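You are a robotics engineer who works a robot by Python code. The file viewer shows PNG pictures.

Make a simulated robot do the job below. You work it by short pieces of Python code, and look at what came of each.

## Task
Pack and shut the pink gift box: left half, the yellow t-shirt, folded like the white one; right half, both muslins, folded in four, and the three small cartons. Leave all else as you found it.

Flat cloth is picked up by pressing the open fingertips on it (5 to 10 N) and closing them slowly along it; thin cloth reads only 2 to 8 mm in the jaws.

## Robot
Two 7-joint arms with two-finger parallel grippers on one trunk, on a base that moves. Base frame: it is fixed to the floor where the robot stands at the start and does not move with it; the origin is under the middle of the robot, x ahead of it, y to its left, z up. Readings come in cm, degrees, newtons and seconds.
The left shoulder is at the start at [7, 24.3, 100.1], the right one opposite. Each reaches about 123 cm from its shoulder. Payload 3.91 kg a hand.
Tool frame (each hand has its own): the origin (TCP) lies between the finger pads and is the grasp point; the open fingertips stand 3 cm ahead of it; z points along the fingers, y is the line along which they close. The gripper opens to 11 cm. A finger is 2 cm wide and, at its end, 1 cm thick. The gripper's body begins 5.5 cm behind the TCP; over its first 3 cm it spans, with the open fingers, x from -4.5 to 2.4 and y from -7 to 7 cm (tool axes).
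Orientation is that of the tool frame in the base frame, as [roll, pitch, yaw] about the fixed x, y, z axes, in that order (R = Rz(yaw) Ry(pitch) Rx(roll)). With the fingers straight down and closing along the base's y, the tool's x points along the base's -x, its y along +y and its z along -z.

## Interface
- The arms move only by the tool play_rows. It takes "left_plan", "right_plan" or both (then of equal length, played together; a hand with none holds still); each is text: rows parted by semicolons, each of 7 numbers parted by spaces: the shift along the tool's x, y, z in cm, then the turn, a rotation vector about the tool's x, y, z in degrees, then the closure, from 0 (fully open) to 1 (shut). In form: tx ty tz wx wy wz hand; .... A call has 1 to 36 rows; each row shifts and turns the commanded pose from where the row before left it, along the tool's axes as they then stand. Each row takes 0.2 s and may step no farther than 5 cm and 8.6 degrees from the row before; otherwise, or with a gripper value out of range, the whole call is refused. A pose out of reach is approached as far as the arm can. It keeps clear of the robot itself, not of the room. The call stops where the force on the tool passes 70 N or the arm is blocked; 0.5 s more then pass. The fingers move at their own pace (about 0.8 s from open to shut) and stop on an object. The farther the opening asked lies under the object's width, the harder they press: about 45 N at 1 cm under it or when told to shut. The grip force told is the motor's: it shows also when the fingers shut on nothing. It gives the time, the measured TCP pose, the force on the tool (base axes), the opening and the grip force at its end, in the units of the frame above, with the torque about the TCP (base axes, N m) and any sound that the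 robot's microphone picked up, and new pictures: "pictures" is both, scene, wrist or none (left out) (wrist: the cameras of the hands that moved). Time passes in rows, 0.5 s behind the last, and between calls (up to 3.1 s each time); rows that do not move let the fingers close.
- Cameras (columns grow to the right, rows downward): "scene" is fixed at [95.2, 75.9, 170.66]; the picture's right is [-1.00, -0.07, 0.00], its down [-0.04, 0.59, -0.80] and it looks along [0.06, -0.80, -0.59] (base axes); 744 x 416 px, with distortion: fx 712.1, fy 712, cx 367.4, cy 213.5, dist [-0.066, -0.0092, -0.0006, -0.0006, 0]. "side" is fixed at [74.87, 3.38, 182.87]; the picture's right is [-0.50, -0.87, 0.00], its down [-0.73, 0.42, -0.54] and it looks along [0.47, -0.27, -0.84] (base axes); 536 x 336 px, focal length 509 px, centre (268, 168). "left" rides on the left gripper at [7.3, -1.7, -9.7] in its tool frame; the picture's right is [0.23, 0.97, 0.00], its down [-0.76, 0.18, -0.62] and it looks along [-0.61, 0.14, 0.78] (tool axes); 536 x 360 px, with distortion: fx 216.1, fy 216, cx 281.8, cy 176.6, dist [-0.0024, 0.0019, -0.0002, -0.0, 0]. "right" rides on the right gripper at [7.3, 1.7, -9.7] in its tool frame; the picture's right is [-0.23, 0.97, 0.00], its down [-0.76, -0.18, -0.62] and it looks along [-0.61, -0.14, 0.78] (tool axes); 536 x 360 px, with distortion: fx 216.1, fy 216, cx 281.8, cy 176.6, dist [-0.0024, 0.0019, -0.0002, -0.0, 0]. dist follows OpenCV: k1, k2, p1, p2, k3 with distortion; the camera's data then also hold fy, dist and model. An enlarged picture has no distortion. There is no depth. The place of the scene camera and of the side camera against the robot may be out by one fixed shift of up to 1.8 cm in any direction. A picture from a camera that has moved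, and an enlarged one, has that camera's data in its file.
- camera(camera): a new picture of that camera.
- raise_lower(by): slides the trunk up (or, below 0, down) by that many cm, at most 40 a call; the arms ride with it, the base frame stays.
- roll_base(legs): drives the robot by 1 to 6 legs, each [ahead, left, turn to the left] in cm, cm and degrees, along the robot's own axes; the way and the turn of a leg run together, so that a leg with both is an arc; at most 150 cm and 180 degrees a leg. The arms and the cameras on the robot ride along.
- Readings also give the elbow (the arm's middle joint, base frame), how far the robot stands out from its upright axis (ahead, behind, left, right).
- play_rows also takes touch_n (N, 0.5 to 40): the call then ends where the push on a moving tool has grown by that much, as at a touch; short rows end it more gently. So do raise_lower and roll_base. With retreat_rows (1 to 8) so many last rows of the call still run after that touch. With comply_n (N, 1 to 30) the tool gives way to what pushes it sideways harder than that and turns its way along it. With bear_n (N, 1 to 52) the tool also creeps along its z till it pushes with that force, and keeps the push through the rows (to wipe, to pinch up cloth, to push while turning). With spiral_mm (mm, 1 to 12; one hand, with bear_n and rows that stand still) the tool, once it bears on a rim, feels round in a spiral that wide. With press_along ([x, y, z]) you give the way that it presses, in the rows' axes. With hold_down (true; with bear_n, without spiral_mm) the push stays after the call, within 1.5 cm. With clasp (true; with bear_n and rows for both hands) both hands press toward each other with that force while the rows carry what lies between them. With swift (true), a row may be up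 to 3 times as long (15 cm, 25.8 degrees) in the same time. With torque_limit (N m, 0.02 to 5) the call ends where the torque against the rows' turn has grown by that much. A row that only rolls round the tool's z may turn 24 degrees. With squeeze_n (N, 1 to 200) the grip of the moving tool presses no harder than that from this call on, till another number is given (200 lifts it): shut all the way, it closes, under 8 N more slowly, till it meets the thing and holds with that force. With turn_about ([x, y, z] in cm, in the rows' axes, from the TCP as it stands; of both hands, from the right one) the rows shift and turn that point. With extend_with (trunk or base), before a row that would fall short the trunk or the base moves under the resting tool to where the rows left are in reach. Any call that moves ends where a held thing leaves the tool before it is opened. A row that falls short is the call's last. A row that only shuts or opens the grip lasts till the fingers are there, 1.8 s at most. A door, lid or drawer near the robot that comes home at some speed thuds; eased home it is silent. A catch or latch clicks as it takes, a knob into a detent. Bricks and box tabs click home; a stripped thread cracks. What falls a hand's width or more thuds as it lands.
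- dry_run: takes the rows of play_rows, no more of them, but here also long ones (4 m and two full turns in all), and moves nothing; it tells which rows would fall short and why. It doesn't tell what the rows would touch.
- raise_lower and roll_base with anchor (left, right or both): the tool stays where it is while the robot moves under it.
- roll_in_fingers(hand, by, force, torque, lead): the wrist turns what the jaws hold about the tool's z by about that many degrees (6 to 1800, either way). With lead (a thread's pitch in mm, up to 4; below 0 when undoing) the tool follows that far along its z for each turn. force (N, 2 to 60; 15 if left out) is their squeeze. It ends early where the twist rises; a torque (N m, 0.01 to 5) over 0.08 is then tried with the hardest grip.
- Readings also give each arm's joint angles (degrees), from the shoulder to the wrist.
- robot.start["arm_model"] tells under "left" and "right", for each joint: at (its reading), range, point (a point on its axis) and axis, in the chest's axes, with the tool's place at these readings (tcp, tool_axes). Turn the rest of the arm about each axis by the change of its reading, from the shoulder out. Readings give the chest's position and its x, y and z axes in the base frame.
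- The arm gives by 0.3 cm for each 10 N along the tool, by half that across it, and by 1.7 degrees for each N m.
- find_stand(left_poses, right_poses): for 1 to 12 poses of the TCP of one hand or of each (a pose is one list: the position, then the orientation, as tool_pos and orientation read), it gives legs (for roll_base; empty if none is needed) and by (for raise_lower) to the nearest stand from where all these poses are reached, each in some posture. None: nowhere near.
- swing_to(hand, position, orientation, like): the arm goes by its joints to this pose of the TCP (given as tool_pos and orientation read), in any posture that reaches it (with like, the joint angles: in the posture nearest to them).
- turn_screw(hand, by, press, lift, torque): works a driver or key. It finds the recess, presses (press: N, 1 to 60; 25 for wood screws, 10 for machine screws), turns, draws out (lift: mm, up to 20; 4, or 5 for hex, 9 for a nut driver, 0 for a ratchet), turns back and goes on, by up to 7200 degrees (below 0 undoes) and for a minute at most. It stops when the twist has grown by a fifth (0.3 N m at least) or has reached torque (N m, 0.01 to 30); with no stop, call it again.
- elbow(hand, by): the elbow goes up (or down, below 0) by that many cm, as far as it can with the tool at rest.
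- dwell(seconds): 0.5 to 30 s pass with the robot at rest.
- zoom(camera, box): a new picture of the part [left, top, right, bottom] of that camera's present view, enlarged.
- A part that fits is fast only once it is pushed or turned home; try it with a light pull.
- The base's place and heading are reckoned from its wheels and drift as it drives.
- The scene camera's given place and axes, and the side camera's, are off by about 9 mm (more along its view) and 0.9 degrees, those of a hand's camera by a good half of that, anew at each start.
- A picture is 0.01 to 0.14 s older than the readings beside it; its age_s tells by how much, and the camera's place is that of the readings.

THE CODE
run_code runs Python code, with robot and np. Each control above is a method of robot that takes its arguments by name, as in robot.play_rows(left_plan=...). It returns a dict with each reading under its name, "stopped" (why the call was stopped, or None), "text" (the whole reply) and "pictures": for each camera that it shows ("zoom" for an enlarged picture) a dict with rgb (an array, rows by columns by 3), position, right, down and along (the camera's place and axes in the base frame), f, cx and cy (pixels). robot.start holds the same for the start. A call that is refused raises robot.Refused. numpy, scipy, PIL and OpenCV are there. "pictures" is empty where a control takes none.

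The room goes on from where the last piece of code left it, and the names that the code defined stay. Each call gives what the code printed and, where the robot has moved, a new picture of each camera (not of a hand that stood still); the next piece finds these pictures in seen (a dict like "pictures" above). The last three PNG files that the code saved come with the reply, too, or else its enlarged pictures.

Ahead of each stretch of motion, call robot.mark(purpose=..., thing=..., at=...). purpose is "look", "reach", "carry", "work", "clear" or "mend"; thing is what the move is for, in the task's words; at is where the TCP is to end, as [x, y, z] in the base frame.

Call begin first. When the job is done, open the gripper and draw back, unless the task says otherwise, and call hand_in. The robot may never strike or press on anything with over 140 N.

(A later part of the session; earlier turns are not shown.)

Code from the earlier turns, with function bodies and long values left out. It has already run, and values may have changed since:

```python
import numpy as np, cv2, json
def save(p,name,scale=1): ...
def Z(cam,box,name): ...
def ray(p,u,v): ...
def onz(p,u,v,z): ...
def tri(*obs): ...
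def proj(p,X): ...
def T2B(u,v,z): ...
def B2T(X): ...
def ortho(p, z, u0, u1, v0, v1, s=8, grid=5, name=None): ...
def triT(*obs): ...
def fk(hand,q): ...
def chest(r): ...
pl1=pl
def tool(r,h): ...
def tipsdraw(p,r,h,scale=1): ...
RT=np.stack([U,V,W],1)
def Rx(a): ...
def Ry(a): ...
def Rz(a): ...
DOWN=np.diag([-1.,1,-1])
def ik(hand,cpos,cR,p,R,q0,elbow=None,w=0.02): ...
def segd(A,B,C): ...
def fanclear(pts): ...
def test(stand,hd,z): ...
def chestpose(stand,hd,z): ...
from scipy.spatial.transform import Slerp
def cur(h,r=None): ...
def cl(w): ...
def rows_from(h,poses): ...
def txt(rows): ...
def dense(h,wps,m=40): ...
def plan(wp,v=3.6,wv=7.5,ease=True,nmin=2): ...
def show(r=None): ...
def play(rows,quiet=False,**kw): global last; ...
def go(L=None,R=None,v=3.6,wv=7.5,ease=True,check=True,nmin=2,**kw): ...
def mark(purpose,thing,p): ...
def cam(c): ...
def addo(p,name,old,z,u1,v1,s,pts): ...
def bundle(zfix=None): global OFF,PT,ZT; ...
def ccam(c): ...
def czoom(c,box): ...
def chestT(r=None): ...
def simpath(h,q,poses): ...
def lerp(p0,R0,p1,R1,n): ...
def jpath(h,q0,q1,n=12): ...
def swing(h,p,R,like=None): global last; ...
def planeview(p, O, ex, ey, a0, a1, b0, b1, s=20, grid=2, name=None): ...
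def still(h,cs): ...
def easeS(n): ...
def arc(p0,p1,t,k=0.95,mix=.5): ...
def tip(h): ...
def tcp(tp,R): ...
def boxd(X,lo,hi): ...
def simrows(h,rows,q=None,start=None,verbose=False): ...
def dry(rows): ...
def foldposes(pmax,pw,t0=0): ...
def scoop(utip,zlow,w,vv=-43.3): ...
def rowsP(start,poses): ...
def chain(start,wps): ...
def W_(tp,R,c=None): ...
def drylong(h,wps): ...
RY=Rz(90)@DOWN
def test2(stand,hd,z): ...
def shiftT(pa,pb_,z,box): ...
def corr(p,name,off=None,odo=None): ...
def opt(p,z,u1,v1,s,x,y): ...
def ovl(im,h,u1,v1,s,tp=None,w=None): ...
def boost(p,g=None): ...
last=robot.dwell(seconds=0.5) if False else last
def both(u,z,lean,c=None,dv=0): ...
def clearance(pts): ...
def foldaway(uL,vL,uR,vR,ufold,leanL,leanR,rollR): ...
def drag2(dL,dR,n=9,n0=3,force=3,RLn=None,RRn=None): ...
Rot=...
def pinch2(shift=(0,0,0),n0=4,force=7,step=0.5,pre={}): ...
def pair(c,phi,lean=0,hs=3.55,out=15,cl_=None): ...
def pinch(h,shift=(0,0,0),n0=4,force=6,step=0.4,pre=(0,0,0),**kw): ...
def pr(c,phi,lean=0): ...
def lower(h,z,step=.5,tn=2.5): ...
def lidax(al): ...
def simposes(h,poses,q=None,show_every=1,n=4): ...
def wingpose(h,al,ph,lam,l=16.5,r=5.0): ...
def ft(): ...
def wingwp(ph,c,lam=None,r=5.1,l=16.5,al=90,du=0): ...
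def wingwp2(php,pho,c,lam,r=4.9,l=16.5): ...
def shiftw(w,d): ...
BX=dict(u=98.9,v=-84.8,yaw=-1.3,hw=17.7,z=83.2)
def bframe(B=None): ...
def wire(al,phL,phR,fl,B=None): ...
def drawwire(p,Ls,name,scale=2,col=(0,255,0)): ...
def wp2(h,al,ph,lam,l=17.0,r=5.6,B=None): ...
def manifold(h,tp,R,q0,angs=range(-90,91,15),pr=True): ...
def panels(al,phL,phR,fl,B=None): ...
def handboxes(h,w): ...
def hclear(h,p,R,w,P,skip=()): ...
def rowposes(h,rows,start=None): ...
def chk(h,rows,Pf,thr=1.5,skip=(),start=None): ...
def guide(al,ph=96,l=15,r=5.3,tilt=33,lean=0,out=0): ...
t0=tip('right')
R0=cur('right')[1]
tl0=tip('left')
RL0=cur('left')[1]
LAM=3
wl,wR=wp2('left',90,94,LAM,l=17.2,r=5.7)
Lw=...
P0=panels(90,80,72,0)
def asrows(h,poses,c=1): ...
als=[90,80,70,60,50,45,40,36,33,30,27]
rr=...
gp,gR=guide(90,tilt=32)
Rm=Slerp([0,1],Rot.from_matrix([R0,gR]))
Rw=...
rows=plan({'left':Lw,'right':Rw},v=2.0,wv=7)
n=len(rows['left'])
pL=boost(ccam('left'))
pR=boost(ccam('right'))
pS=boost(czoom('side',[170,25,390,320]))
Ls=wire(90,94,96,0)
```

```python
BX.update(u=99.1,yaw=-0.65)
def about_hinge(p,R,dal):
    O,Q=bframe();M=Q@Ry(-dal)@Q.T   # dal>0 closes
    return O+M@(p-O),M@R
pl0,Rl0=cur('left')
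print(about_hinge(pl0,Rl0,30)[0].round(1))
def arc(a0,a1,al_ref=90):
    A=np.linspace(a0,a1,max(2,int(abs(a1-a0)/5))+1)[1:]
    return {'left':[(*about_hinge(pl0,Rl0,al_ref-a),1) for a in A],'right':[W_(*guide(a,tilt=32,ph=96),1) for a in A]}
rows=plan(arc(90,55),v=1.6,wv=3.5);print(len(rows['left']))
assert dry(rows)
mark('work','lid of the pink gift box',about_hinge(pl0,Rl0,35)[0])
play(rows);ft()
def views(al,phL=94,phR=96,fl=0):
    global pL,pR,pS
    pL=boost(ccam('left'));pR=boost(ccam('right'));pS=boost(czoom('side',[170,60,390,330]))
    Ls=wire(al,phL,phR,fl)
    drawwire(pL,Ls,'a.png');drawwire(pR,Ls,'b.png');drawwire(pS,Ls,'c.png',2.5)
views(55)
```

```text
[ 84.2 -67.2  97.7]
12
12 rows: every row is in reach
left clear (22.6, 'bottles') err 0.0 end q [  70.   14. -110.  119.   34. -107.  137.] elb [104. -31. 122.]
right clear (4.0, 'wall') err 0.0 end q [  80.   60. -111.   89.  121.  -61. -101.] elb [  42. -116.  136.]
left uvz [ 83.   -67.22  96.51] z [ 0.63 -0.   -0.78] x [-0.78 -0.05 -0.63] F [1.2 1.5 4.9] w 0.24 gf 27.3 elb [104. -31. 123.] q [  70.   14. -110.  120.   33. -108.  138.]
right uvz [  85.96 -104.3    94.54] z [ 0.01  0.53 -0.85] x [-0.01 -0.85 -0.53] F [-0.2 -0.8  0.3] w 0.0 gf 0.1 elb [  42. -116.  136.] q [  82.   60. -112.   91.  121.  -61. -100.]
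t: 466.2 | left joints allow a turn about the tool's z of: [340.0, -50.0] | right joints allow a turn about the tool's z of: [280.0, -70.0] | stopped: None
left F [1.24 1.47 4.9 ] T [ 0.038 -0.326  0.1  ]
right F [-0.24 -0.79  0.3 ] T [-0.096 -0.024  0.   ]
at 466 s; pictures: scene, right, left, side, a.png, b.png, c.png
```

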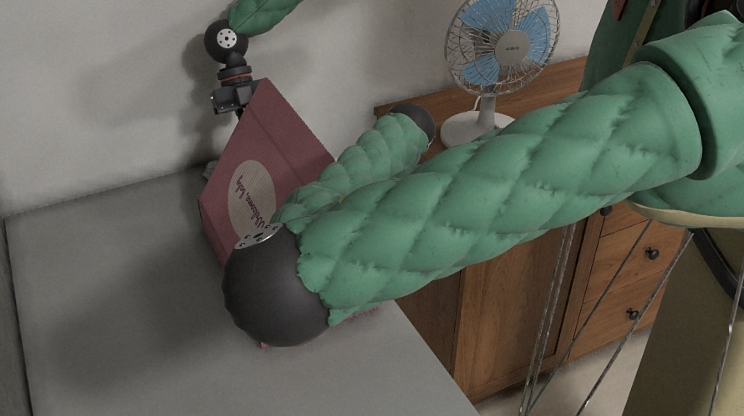

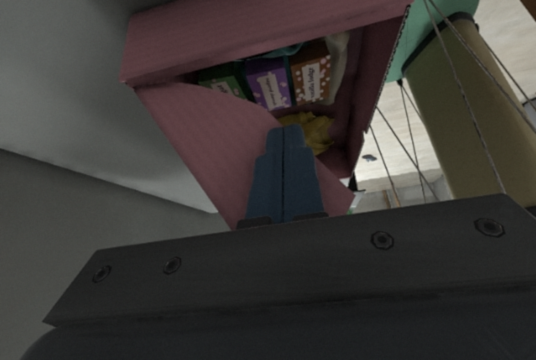

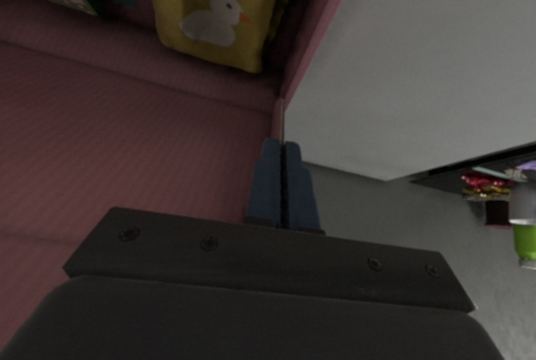

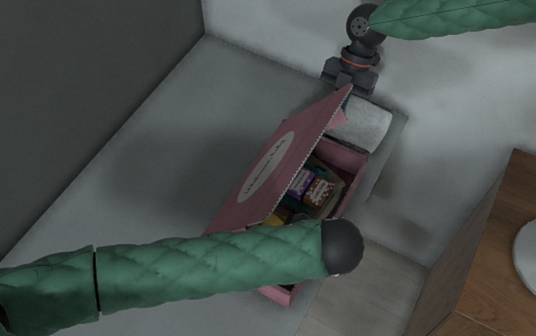

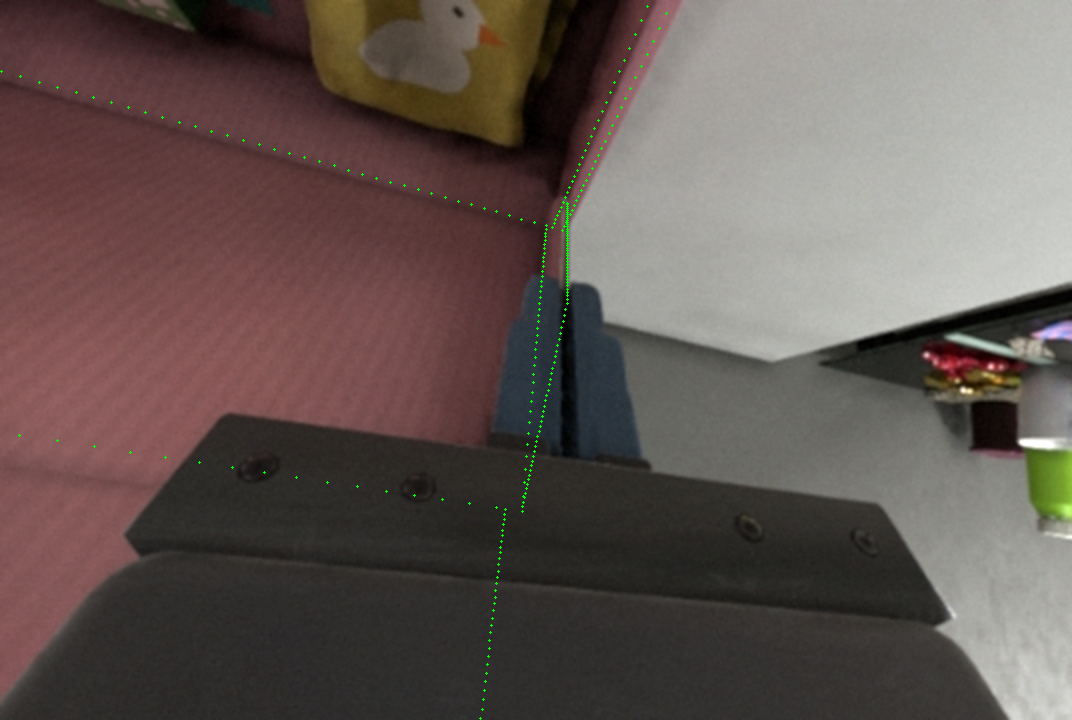

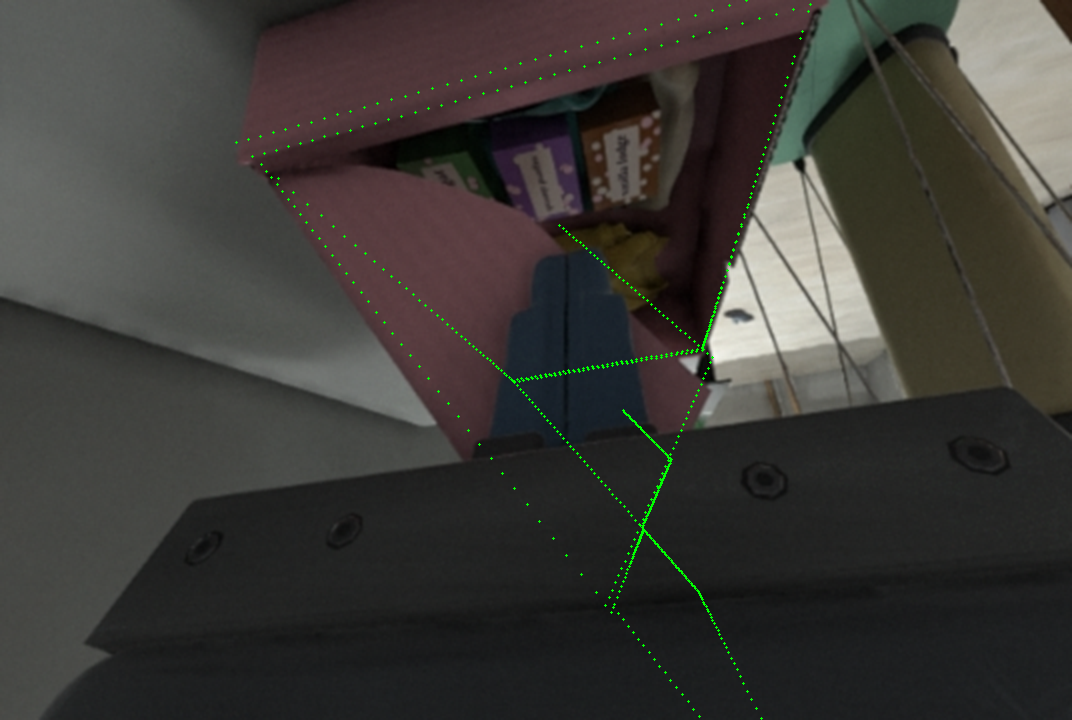

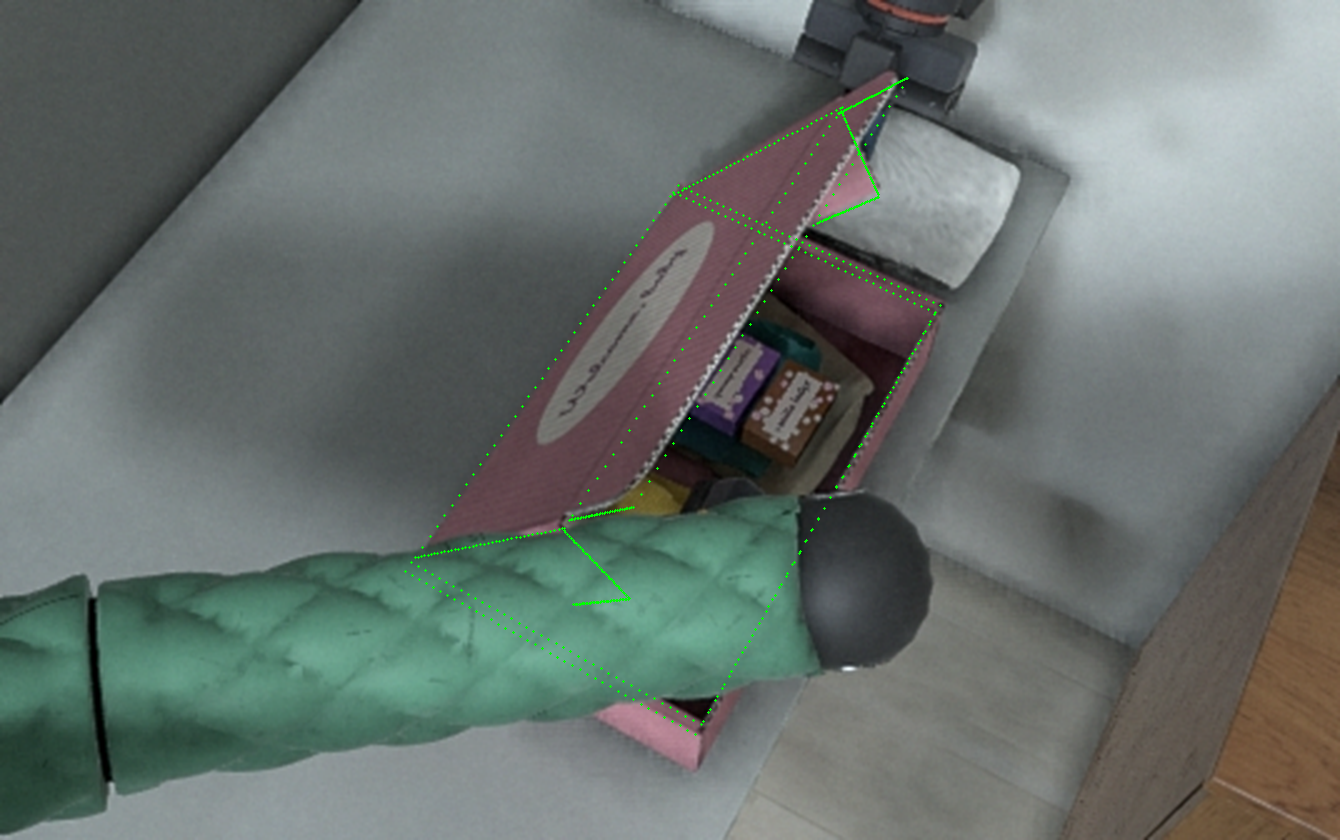

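```python
ortho(pR,83.2,74,102,-108,-96,36,grid=1,name='a.png')
ortho(pL,83.2,86,102,-72,-62,50,grid=1,name='b.png')
ortho(boost(czoom('side',[260,140,380,260])),83.2,72,92,-108,-92,40,grid=1,name='c.png')
print(tip('right')-cur('right')[1][:,0],tip('left'))
```

```text
[  85.98819823 -101.86569093   92.52152715] [ 84.88676419 -67.22641837  94.17439293]
at 466 s; pictures: a.png, b.png, c.png
```

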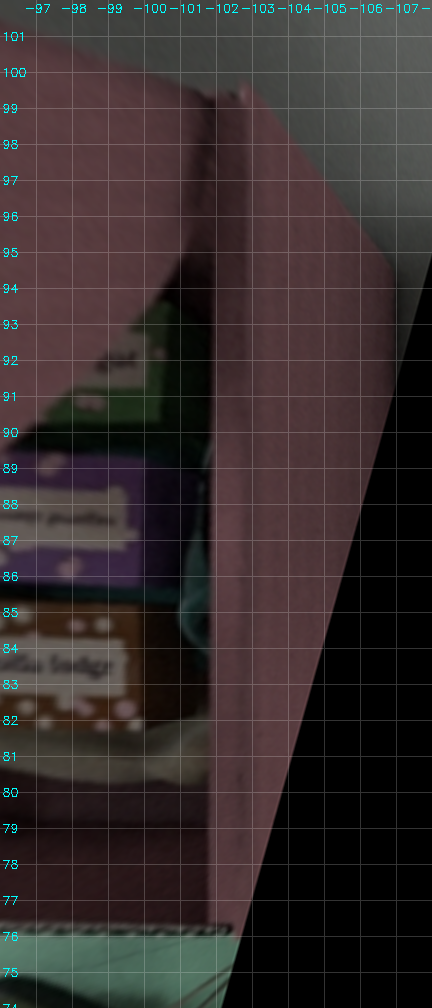

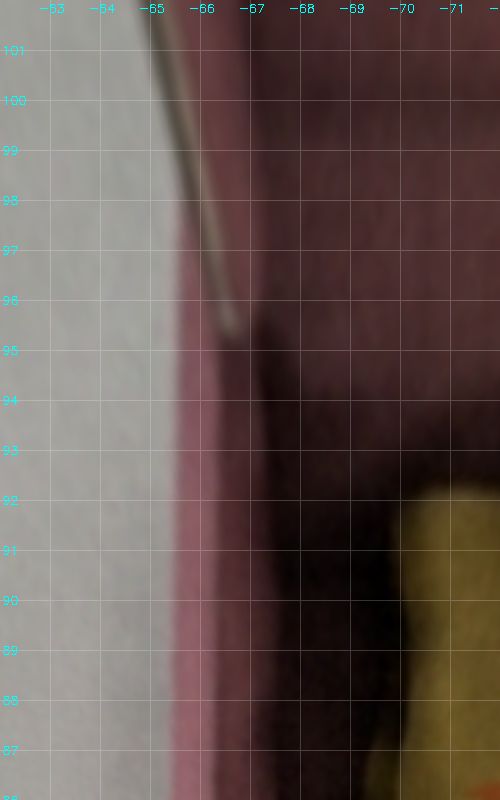

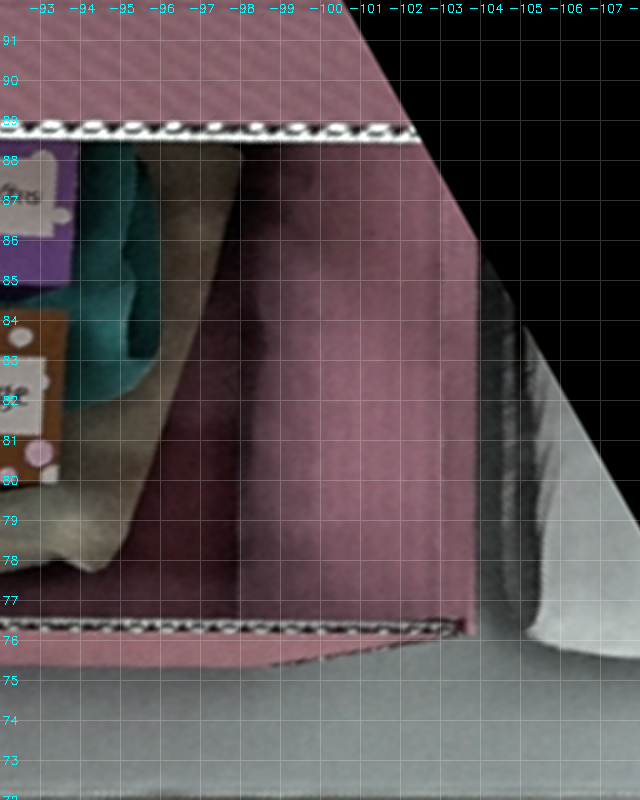

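```python
BX.update(u=99.2,v=-84.45,yaw=-0.1)
BXl=dict(BX);
def arc2(A):
    return {'left':[(*about_hinge(pl1,Rl1,55-a),1) for a in A],'right':[W_(*guide(a+1.5,tilt=32,ph=96),1) for a in A]}
pl1,Rl1=cur('left')
rows=plan(arc2([52,47,42,37,32,28.5]),v=1.2,wv=2.5);print(len(rows['left']))
print([ (p+3*R[:,2]).round(1) for p,R,w in rowposes('right',rows['right'])][::3])
assert dry(rows)
mark('work','lid of the pink gift box',about_hinge(pl1,Rl1,26.5)[0])
play(rows,touch_n=9);ft()
def hingeM(h):
    F=RT.T@np.array(last[h+'_ft_force']);T=RT.T@np.array(last[h+'_wrist_torque'])*100;r=cur(h)[0]-bframe()[0]
    return round(float((np.cross(r,F)+T)[1]),1)
print('M',hingeM('left'),hingeM('right'))
views(30)
```

```text
13
[array([  86. , -102.7,   91.9]), array([  85.4, -102.6,   90.6]), array([  84.5, -102.6,   88.8]), array([  83.9, -102.6,   86.9]), array([  83.5, -102.6,   85.6])]
13 rows: every row is in reach
left clear (14.4, 'box') err 0.0 end q [  77.  -10. -139.  108.   37. -115.  165.] elb [ 96. -51. 128.]
right clear (4.0, 'wall') err 0.0 end q [  76.   59. -113.   87.  122.  -57. -105.] elb [  43. -116.  133.]
left uvz [ 78.65 -67.13  87.82] z [ 0.91 -0.   -0.42] x [-0.42 -0.05 -0.9 ] F [ 1.8 -0.3  2.7] w 0.24 gf 26.9 elb [ 97. -49. 127.] q [  76.   -8. -138.  109.   35. -117.  164.]
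right uvz [  83.56 -104.18   88.1 ] z [ 0.    0.54 -0.84] x [-0.   -0.84 -0.54] F [-0.5 -1.2  0.3] w 0.0 gf 0.0 elb [  42. -115.  134.] q [  76.   60. -112.   89.  121.  -57. -104.]
t: 470.7 | left joints allow a turn about the tool's z of: [340.0, -10.0] | right joints allow a turn about the tool's z of: [290.0, -70.0] | stopped: None
left F [ 1.82 -0.28  2.7 ] T [ 0.086 -0.11   0.05 ]
right F [-0.5  -1.22  0.3 ] T [-0.13  -0.062 -0.02 ]
M 52.9 -3.9
at 471 s; pictures: scene, right, left, side, a.png, b.png, c.png
```

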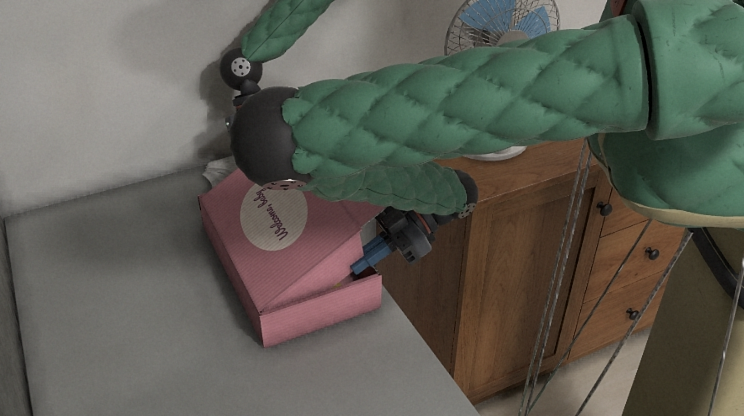

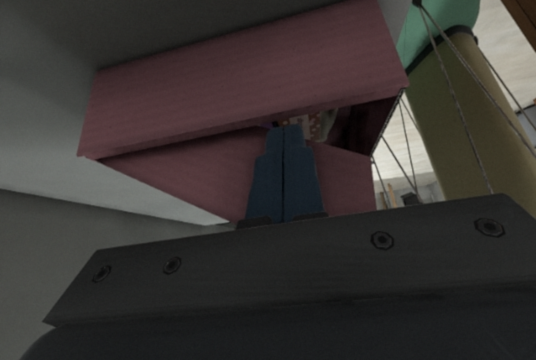

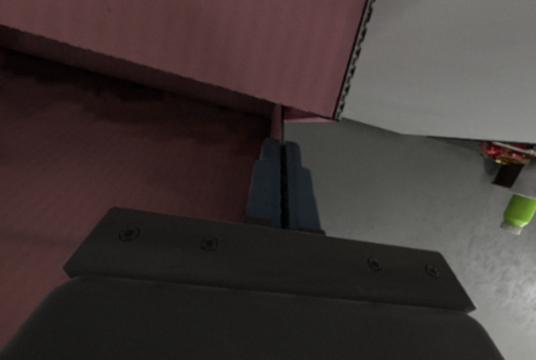

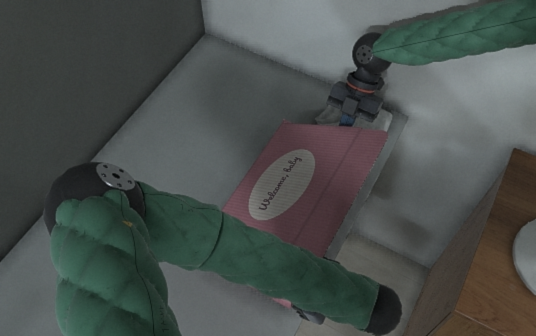

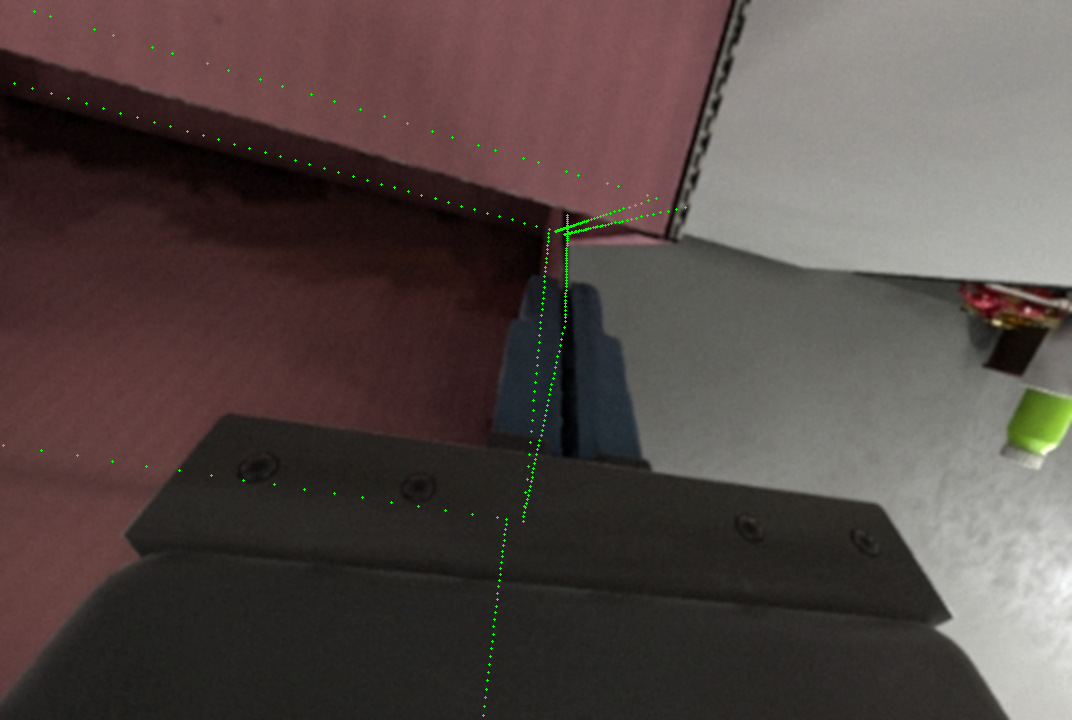

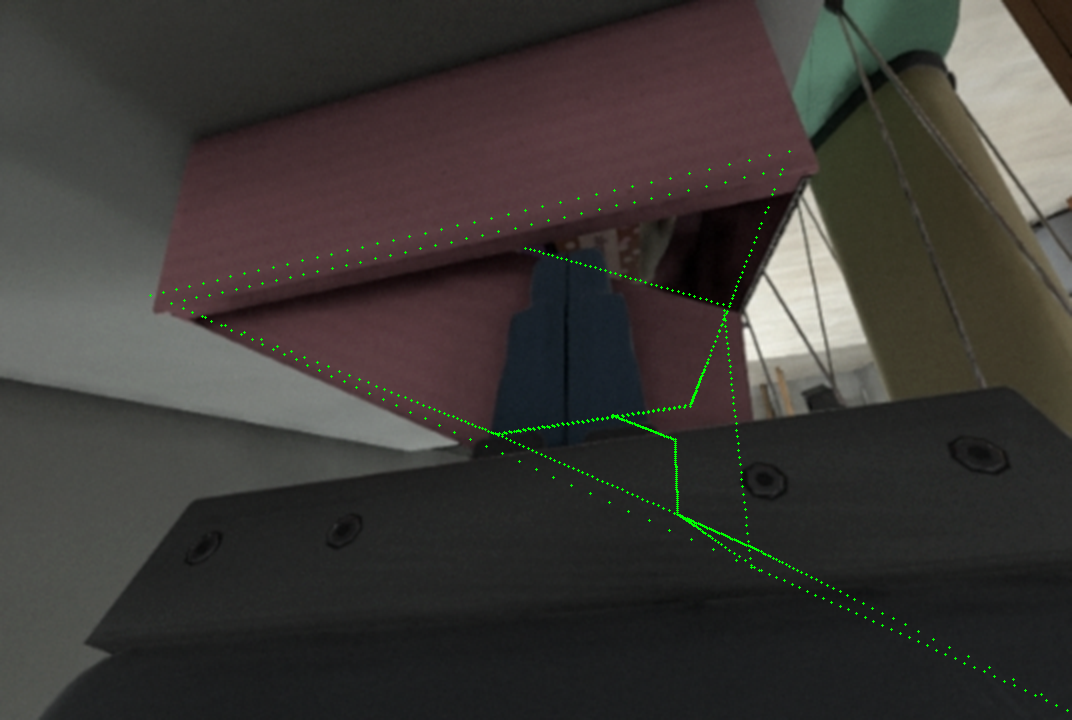

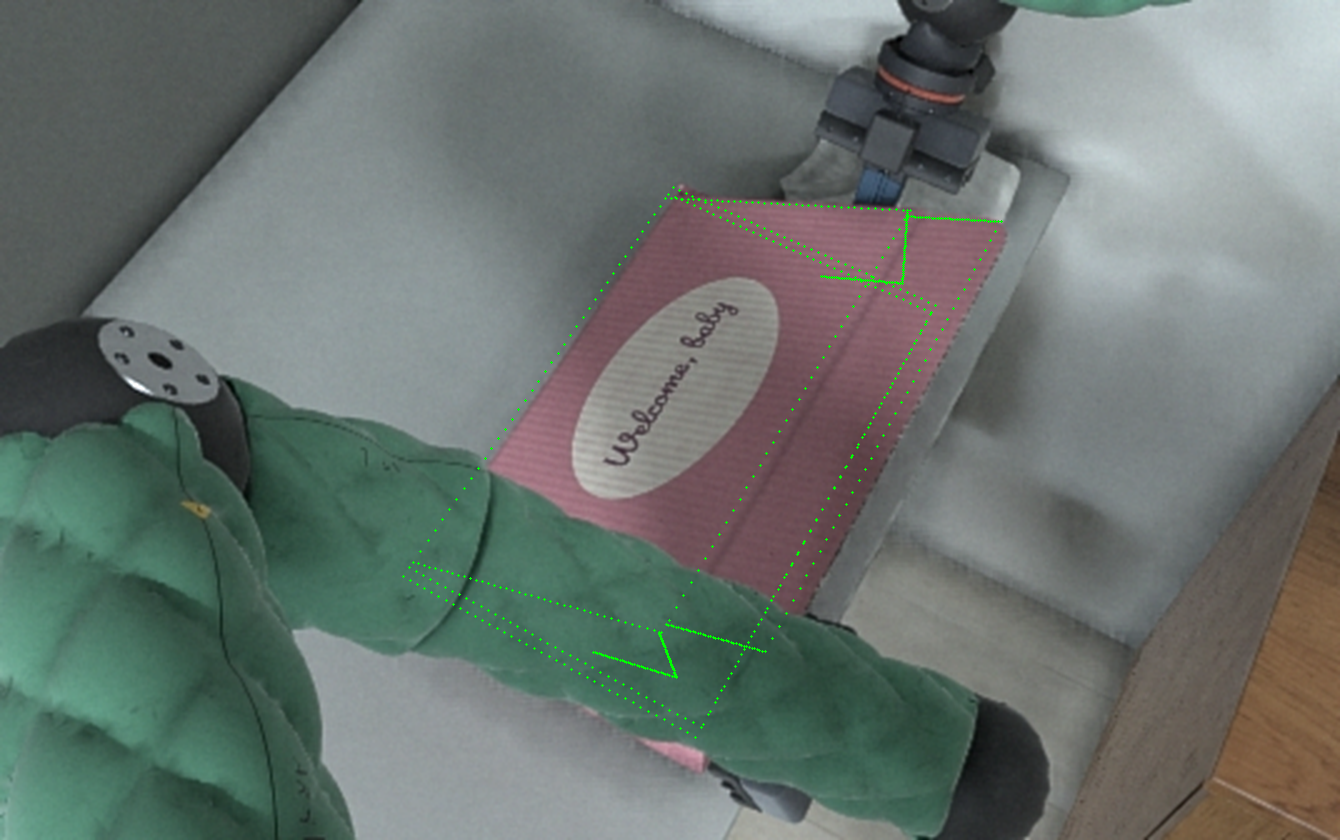

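```python
pC=boost(czoom('scene',[185,150,425,360]))
save(pC,'d.png',1.6)
BX.update(u=98.7,z=83.6,v=-84.45,yaw=-0.1)
Ls=wire(29,94,96,0)
drawwire(pC,Ls,'a.png',1.8);drawwire(pR,Ls,'b.png');drawwire(pS,Ls,'c.png',2.5)
```

```text
at 471 s; pictures: a.png, b.png, c.png
```

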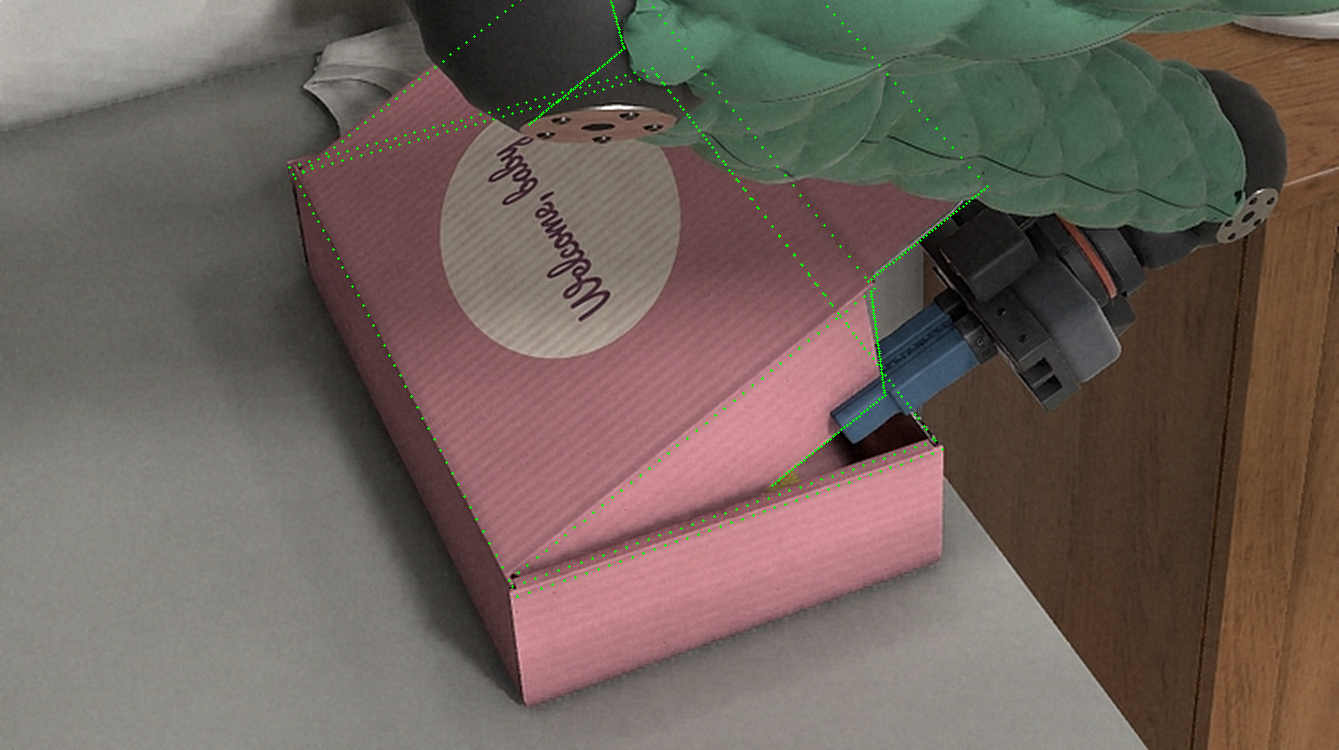

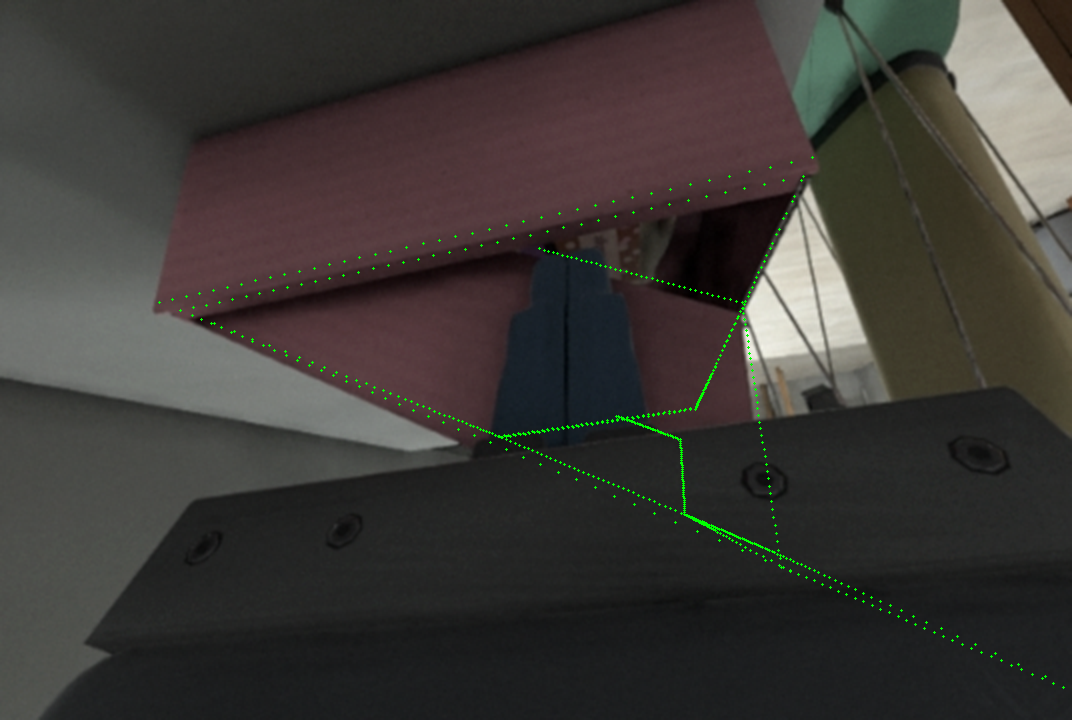

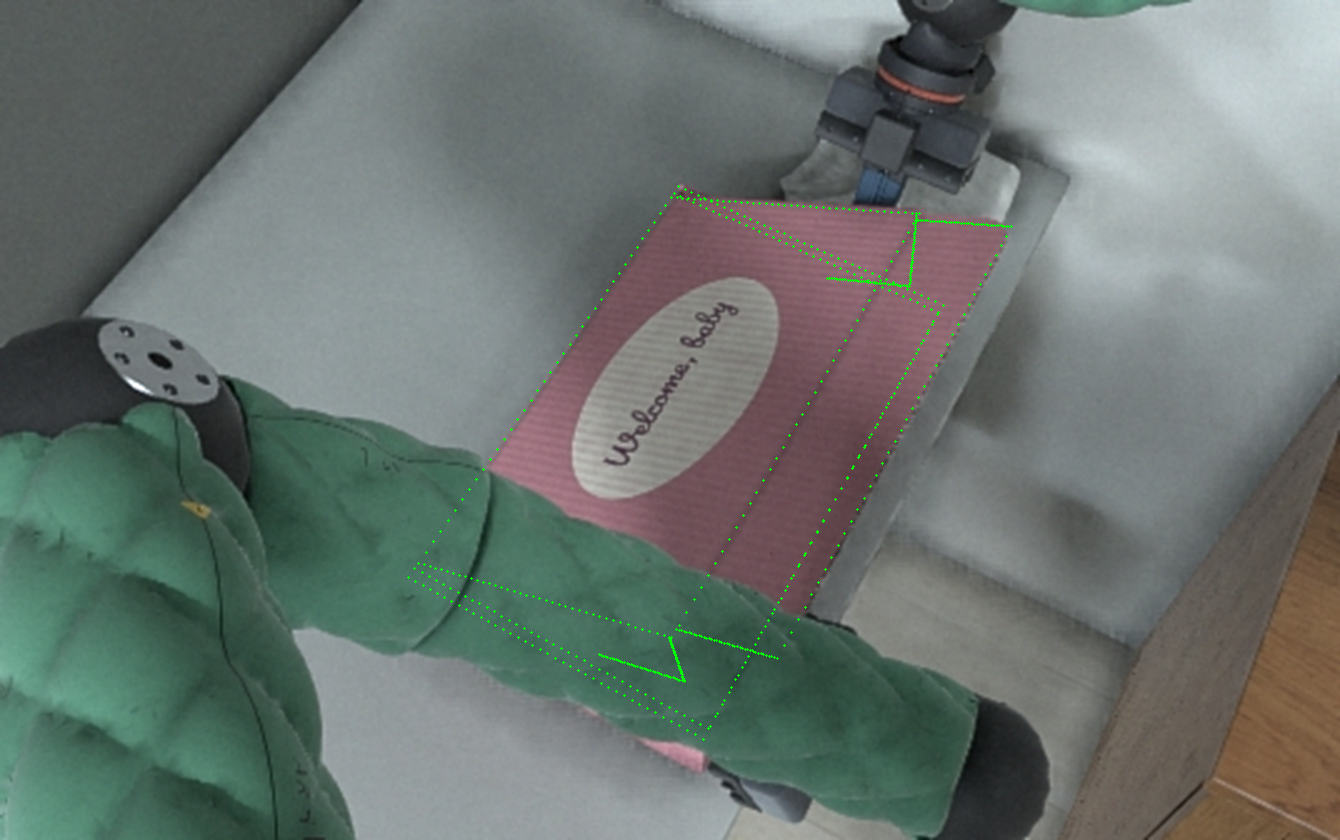

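```python
P1=panels(29,94,91,0)
Rw=[W_((86.5,-104.6,87.5),Rx(28)@RY,1),W_((93,-104,90.8),Rx(15)@RY,1),W_((96.3,-96,90.5),Rx(5)@RY,1),W_((96.7,-86,88.5),RY,1),W_((96.7,-84.5,86.3),RY,1)]
rows=plan({'right':Rw},v=3.0,wv=6);print(len(rows['right']))
chk('right',rows['right'],P1,thr=1.3)
assert dry(rows)
mark('reach','lid of the pink gift box',(96.7,-84.5,88))
play(rows,quiet=True);ft()
lower('right',84.5,step=.25,tn=14);ft();print(tip('right'),hingeM('left'),hingeM('right'))
```

```text
14
r 0 [  84.2 -103.3   86. ] 0.0 {'f+/wingR': 0.4, 'f-/wingR': 0.4}
r 13 [ 96.7 -84.5  86.3] 0.0 {'f+/lid': 0.9}
14 rows: every row is in reach
right clear (4.2, 'wall') err 0.0 end q [  86.   36. -123.   98.   81.  -56.  -49.] elb [  63. -109.  137.]
left F [ 0.39 -0.12  2.2 ] T [ 0.098 -0.187  0.09 ]
right F [-0.43  0.26  0.3 ] T [-0.05  -0.063  0.02 ]
left uvz [ 78.63 -67.11  87.8 ] z [ 0.91 -0.   -0.43] x [-0.42 -0.05 -0.9 ] F [ 0.1 -0.1  1.1] w 0.24 gf 27.6 elb [ 97. -49. 127.] q [  76.   -8. -137.  109.   35. -117.  164.]
right uvz [ 96.72 -84.42  88.74] z [-0. -0. -1.] x [ 0. -1.  0.] F [-1.1 -0.3  3.3] w 0.0 gf 0.1 elb [  63. -108.  138.] q [  87.   36. -125.   99.   80.  -55.  -48.]
t: 475.8 | right joints allow a turn about the tool's z of: [220.0, -120.0] | stopped in row 7 (right hand): the force on the tool changed by as much as was asked; the commanded pose now lies on the row's line, as far along as the tool got | stopped: stopped in row 7 (right hand): the force on the tool changed by as much as was asked; the commanded pose now lies on the row's line, as far along as the tool got
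left F [ 0.09 -0.05  1.1 ] T [ 0.075 -0.01   0.03 ]
right F [-1.1  -0.27  3.3 ] T [-0.051 -0.027  0.02 ]
[ 96.71804885 -84.43526598  85.74002285] 21.4 -1.9
at 476 s; pictures: scene, right, side
```

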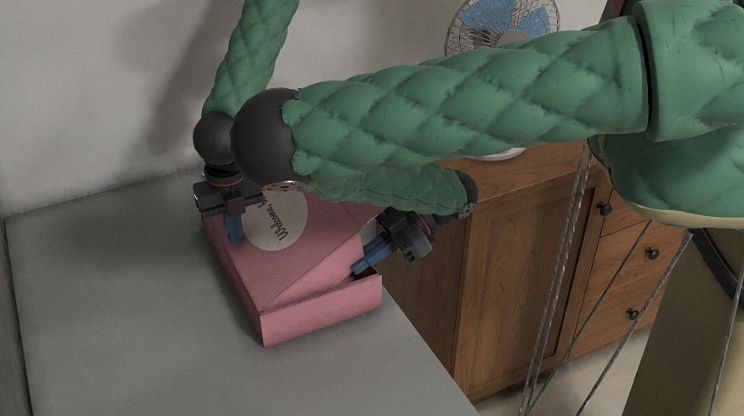

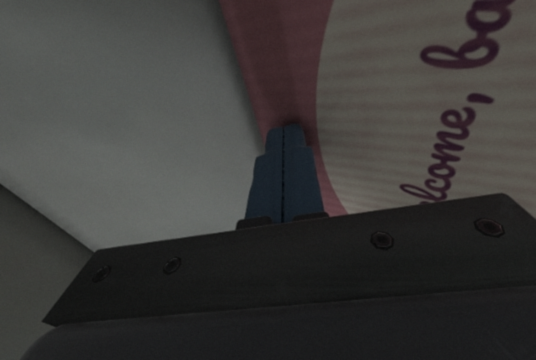

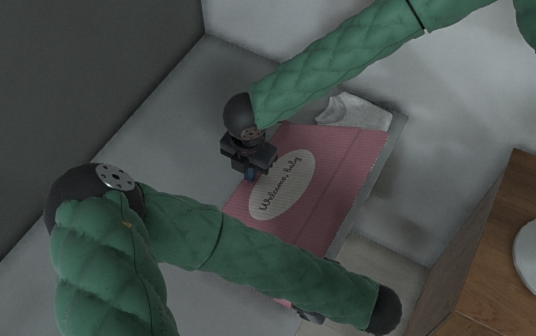

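```python
tl,Rl=tip('left'),cur('left')[1];pr,Rr=cur('right')
RF=Ry(-35)@DOWN
sl=Slerp([0,1],Rot.from_matrix([Rl,RF]))
Lw=[W_(tl-3.6*Rl[:,2]+[0,.3,0],Rl,cl(3)),W_((76.3,-62.5,88.4),sl(.04).as_matrix(),cl(3)),W_((75,-57.5,88.8),sl(.3).as_matrix(),cl(3))]
rl=plan({'left':Lw},v=2.4,wv=6)['left']
rl=np.vstack([[[0,0,0,0,0,0,1]],[[0,0,0,0,0,0,cl(3)]]*3,rl])
rr_=np.zeros((len(rl),7));rr_[:,6]=1;rr_[0,2]=.3
rows={'left':rl,'right':rr_};print(len(rl))
chk('left',rl,panels(29,90,90,0),thr=1.2)
assert dry(rows)
mark('clear','left wing of the pink gift box lid',Lw[-1][0])
play(rows,squeeze_n=200);ft();print(tip('right'),hingeM('right'))
```

```text
12
l 0 [ 81.3 -67.1  86.5] 0.0 {'f+/wingL': 0.0, 'f-/wingL': 0.3}
l 1 [ 81.3 -67.1  86.5] 3.0 {'f+/wingL': 1.1}
l 2 [ 81.3 -67.1  86.5] 3.0 {'f+/wingL': 1.1}
l 3 [ 81.3 -67.1  86.5] 3.0 {'f+/wingL': 1.1}
l 4 [ 80.5 -67.1  87. ] 3.0 {'f+/wingL': 1.1}
12 rows: left hand would fall short: row 9 (row 9: joint 6, 7 at its end (1 is at the shoulder); short by 2.6 cm and 1.0 degrees; another posture of the arm reaches the last pose; with extend_with the robot looks for a place from which the rows are in reach)
left clear (14.1, 'dresser') err 1.36 end q [  78.   -6. -139.  123.   40. -115.  172.] elb [ 99. -48. 128.]
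right clear (12.0, 'wall') err 0.0 end q [  86.   35. -125.   97.   81.  -54.  -49.] elb [  64. -108.  137.]
Traceback (most recent call last):
  File "code200", line 11, in <module>
    assert dry(rows)
           ~~~^^^^^^
AssertionError
at 476 s; pictures: scene, side
```

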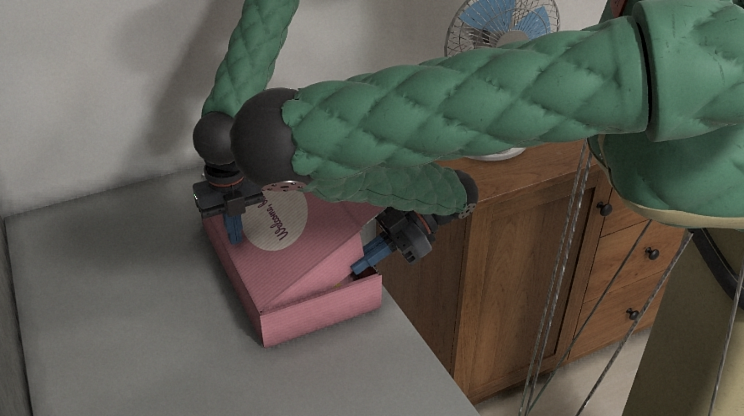

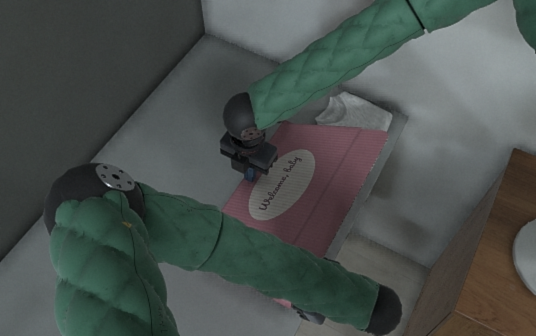

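```python
Lw=[W_(tl-3.6*Rl[:,2]+[0,.4,0],Rz(-4)@Rl,cl(3)),W_((77,-63.3,88.6),Rz(-15)@sl(.06).as_matrix(),cl(3)),W_((76,-60,89),Rz(-22)@sl(.4).as_matrix(),cl(3))]
rl=plan({'left':Lw},v=2.2,wv=6)['left']
rl=np.vstack([[[0,0,0,0,0,0,1]],[[0,0,0,0,0,0,cl(3)]]*3,rl])
rr_=np.zeros((len(rl),7));rr_[:,6]=1;rr_[0,2]=.3
rows={'left':rl,'right':rr_};print(len(rl))
chk('left',rl,panels(29,90,90,0),thr=1.2)
print(dry(rows))
pe,Re,_=rowposes('left',rl)[-1]
for a in(25,20,15,10,5,0): print(a,min(hclear('left',pe,Re,3,panels(a,90,90,0)).items(),key=lambda x:x[1]))
simposes('left',[(p+3*R[:,2],R) for p,R,c in Lw]+[((73,-68,89.5),Rz(-10)@RF),((71.2,-84.5,87),RF),((71.2,-84.5,84),RF),((74,-84.5,78.5),RF),((77,-84.5,86),RF),((79,-84.5,87),Ry(-15)@DOWN)])
```

```text
12
l 0 [ 81.3 -67.1  86.5] 0.0 {'f+/wingL': 0.0, 'f-/wingL': 0.3}
l 1 [ 81.3 -67.1  86.5] 3.0 {'f+/wingL': 1.1}
l 2 [ 81.3 -67.1  86.5] 3.0 {'f+/wingL': 1.1}
l 3 [ 81.3 -67.1  86.5] 3.0 {'f+/wingL': 1.1}
l 4 [ 80.5 -67.1  86.9] 3.0 {'f+/wingL': 1.1}
12 rows: every row is in reach
left clear (14.4, 'box') err 0.0 end q [  86.  -10. -147.  127.   28. -103.  165.] elb [ 98. -52. 135.]
right clear (12.0, 'wall') err 0.0 end q [  86.   35. -125.   97.   81.  -54.  -49.] elb [  64. -108.  137.]
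True
25 ('body/flap', 4.7)
20 ('f-/flap', 4.7)
15 ('f-/flap', 4.5)
10 ('f-/lid', 5.0)
5 ('f-/lid', 5.8)
0 ('f-/walls', 6.0)
l 0 [ 78.1 -66.7  88.1] q [  79.  -14. -141.  112.   39. -115.  168.] err 0.0 elb [ 95. -54. 130.] wr [ 58. -65.  97.] (14.7, 'dresser')
l 1 [ 77.  -63.3  88.6] q [  82.  -14. -146.  120.   32. -112.  168.] err 0.0 elb [ 95. -54. 132.] wr [ 58. -58.  99.] (16.3, 'dresser')
l 2 [ 76. -60.  89.] q [  86.  -11. -147.  127.   28. -103.  165.] err 0.0 elb [ 98. -52. 135.] wr [ 60. -53. 102.] (21.1, 'box')
l 3 [ 73.  -68.   89.5] q [  85.   -7. -131.  120.   46.  -90.  156.] err 0.0 elb [ 99. -50. 135.] wr [ 61. -66. 108.] (22.7, 'dresser')
l 4 [ 71.2 -84.5  87. ] q [  79.  -18. -125.   95.   56.  -90.  150.] err 0.0 elb [ 92. -57. 131.] wr [ 59. -85. 105.] (9.7, 'fan')
l 5 [ 71.2 -84.5  84. ] q [  77.  -18. -127.   93.   54.  -89.  150.] err 0.0 elb [ 91. -57. 129.] wr [ 59. -85. 102.] (9.7, 'fan')
l 6 [ 74.  -84.5  78.5] q [  74.  -18. -130.   88.   52.  -84.  149.] err 0.0 elb [ 91. -56. 126.] wr [ 61. -85.  97.] (10.9, 'fan')
l 7 [ 77.  -84.5  86. ] q [  80.  -14. -126.   94.   55.  -86.  147.] err 0.0 elb [ 94. -55. 131.] wr [ 64. -85. 104.] (13.3, 'dresser')
l 8 [ 79.  -84.5  87. ] q [  80.   -5. -118.   94.   64.  -74.  134.] err 0.0 elb [ 99. -48. 131.] wr [ 73. -85. 108.] (16.8, 'fan')
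at 476 s; pictures: scene, side
```

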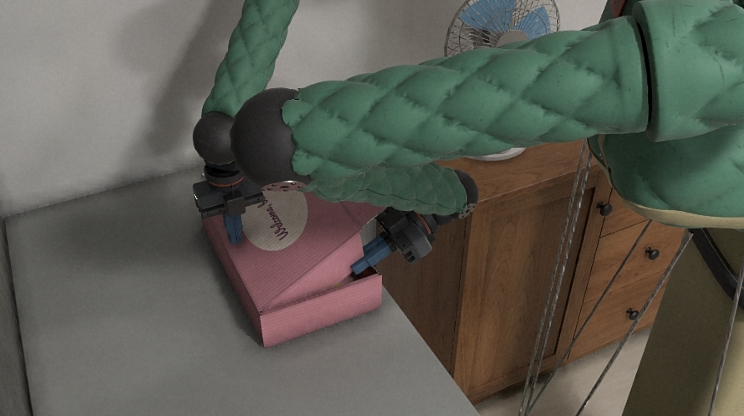

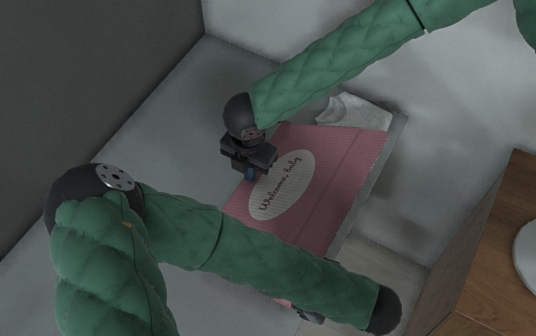

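```python
mark('clear','left wing of the pink gift box lid',Lw[-1][0])
play(rows,squeeze_n=200);ft();print(tip('right'),hingeM('right'))
pC=boost(czoom('scene',[185,150,425,360]));drawwire(pC,wire(29,90,90,0),'a.png',1.8)
```

```text
left uvz [ 73.9  -59.09  90.86] z [ 0.74 -0.3  -0.6 ] x [-0.57  0.2  -0.8 ] F [ 0.2 -0.3  0.4] w 3.03 gf 0.1 elb [101. -43. 128.] q [  78.    0. -140.  128.   18. -109.  152.]
right uvz [ 96.7  -84.42  88.7 ] z [ 0. -0. -1.] x [ 0. -1.  0.] F [-0.7  0.2  8.3] w 0.0 gf 0.0 elb [  63. -108.  138.] q [  87.   36. -125.   99.   80.  -55.  -48.]
t: 478.8 | left joints allow a turn about the tool's z of: [330.0, -120.0] | right joints allow a turn about the tool's z of: [220.0, -120.0] | stopped: None
left F [ 0.15 -0.33  0.4 ] T [ 0.058 -0.     0.02 ]
right F [-0.7   0.19  8.3 ] T [-0.024 -0.021  0.01 ]
[ 96.7009911  -84.43352777  85.70001828] 11.0
at 479 s; pictures: scene, left, side, a.png
```

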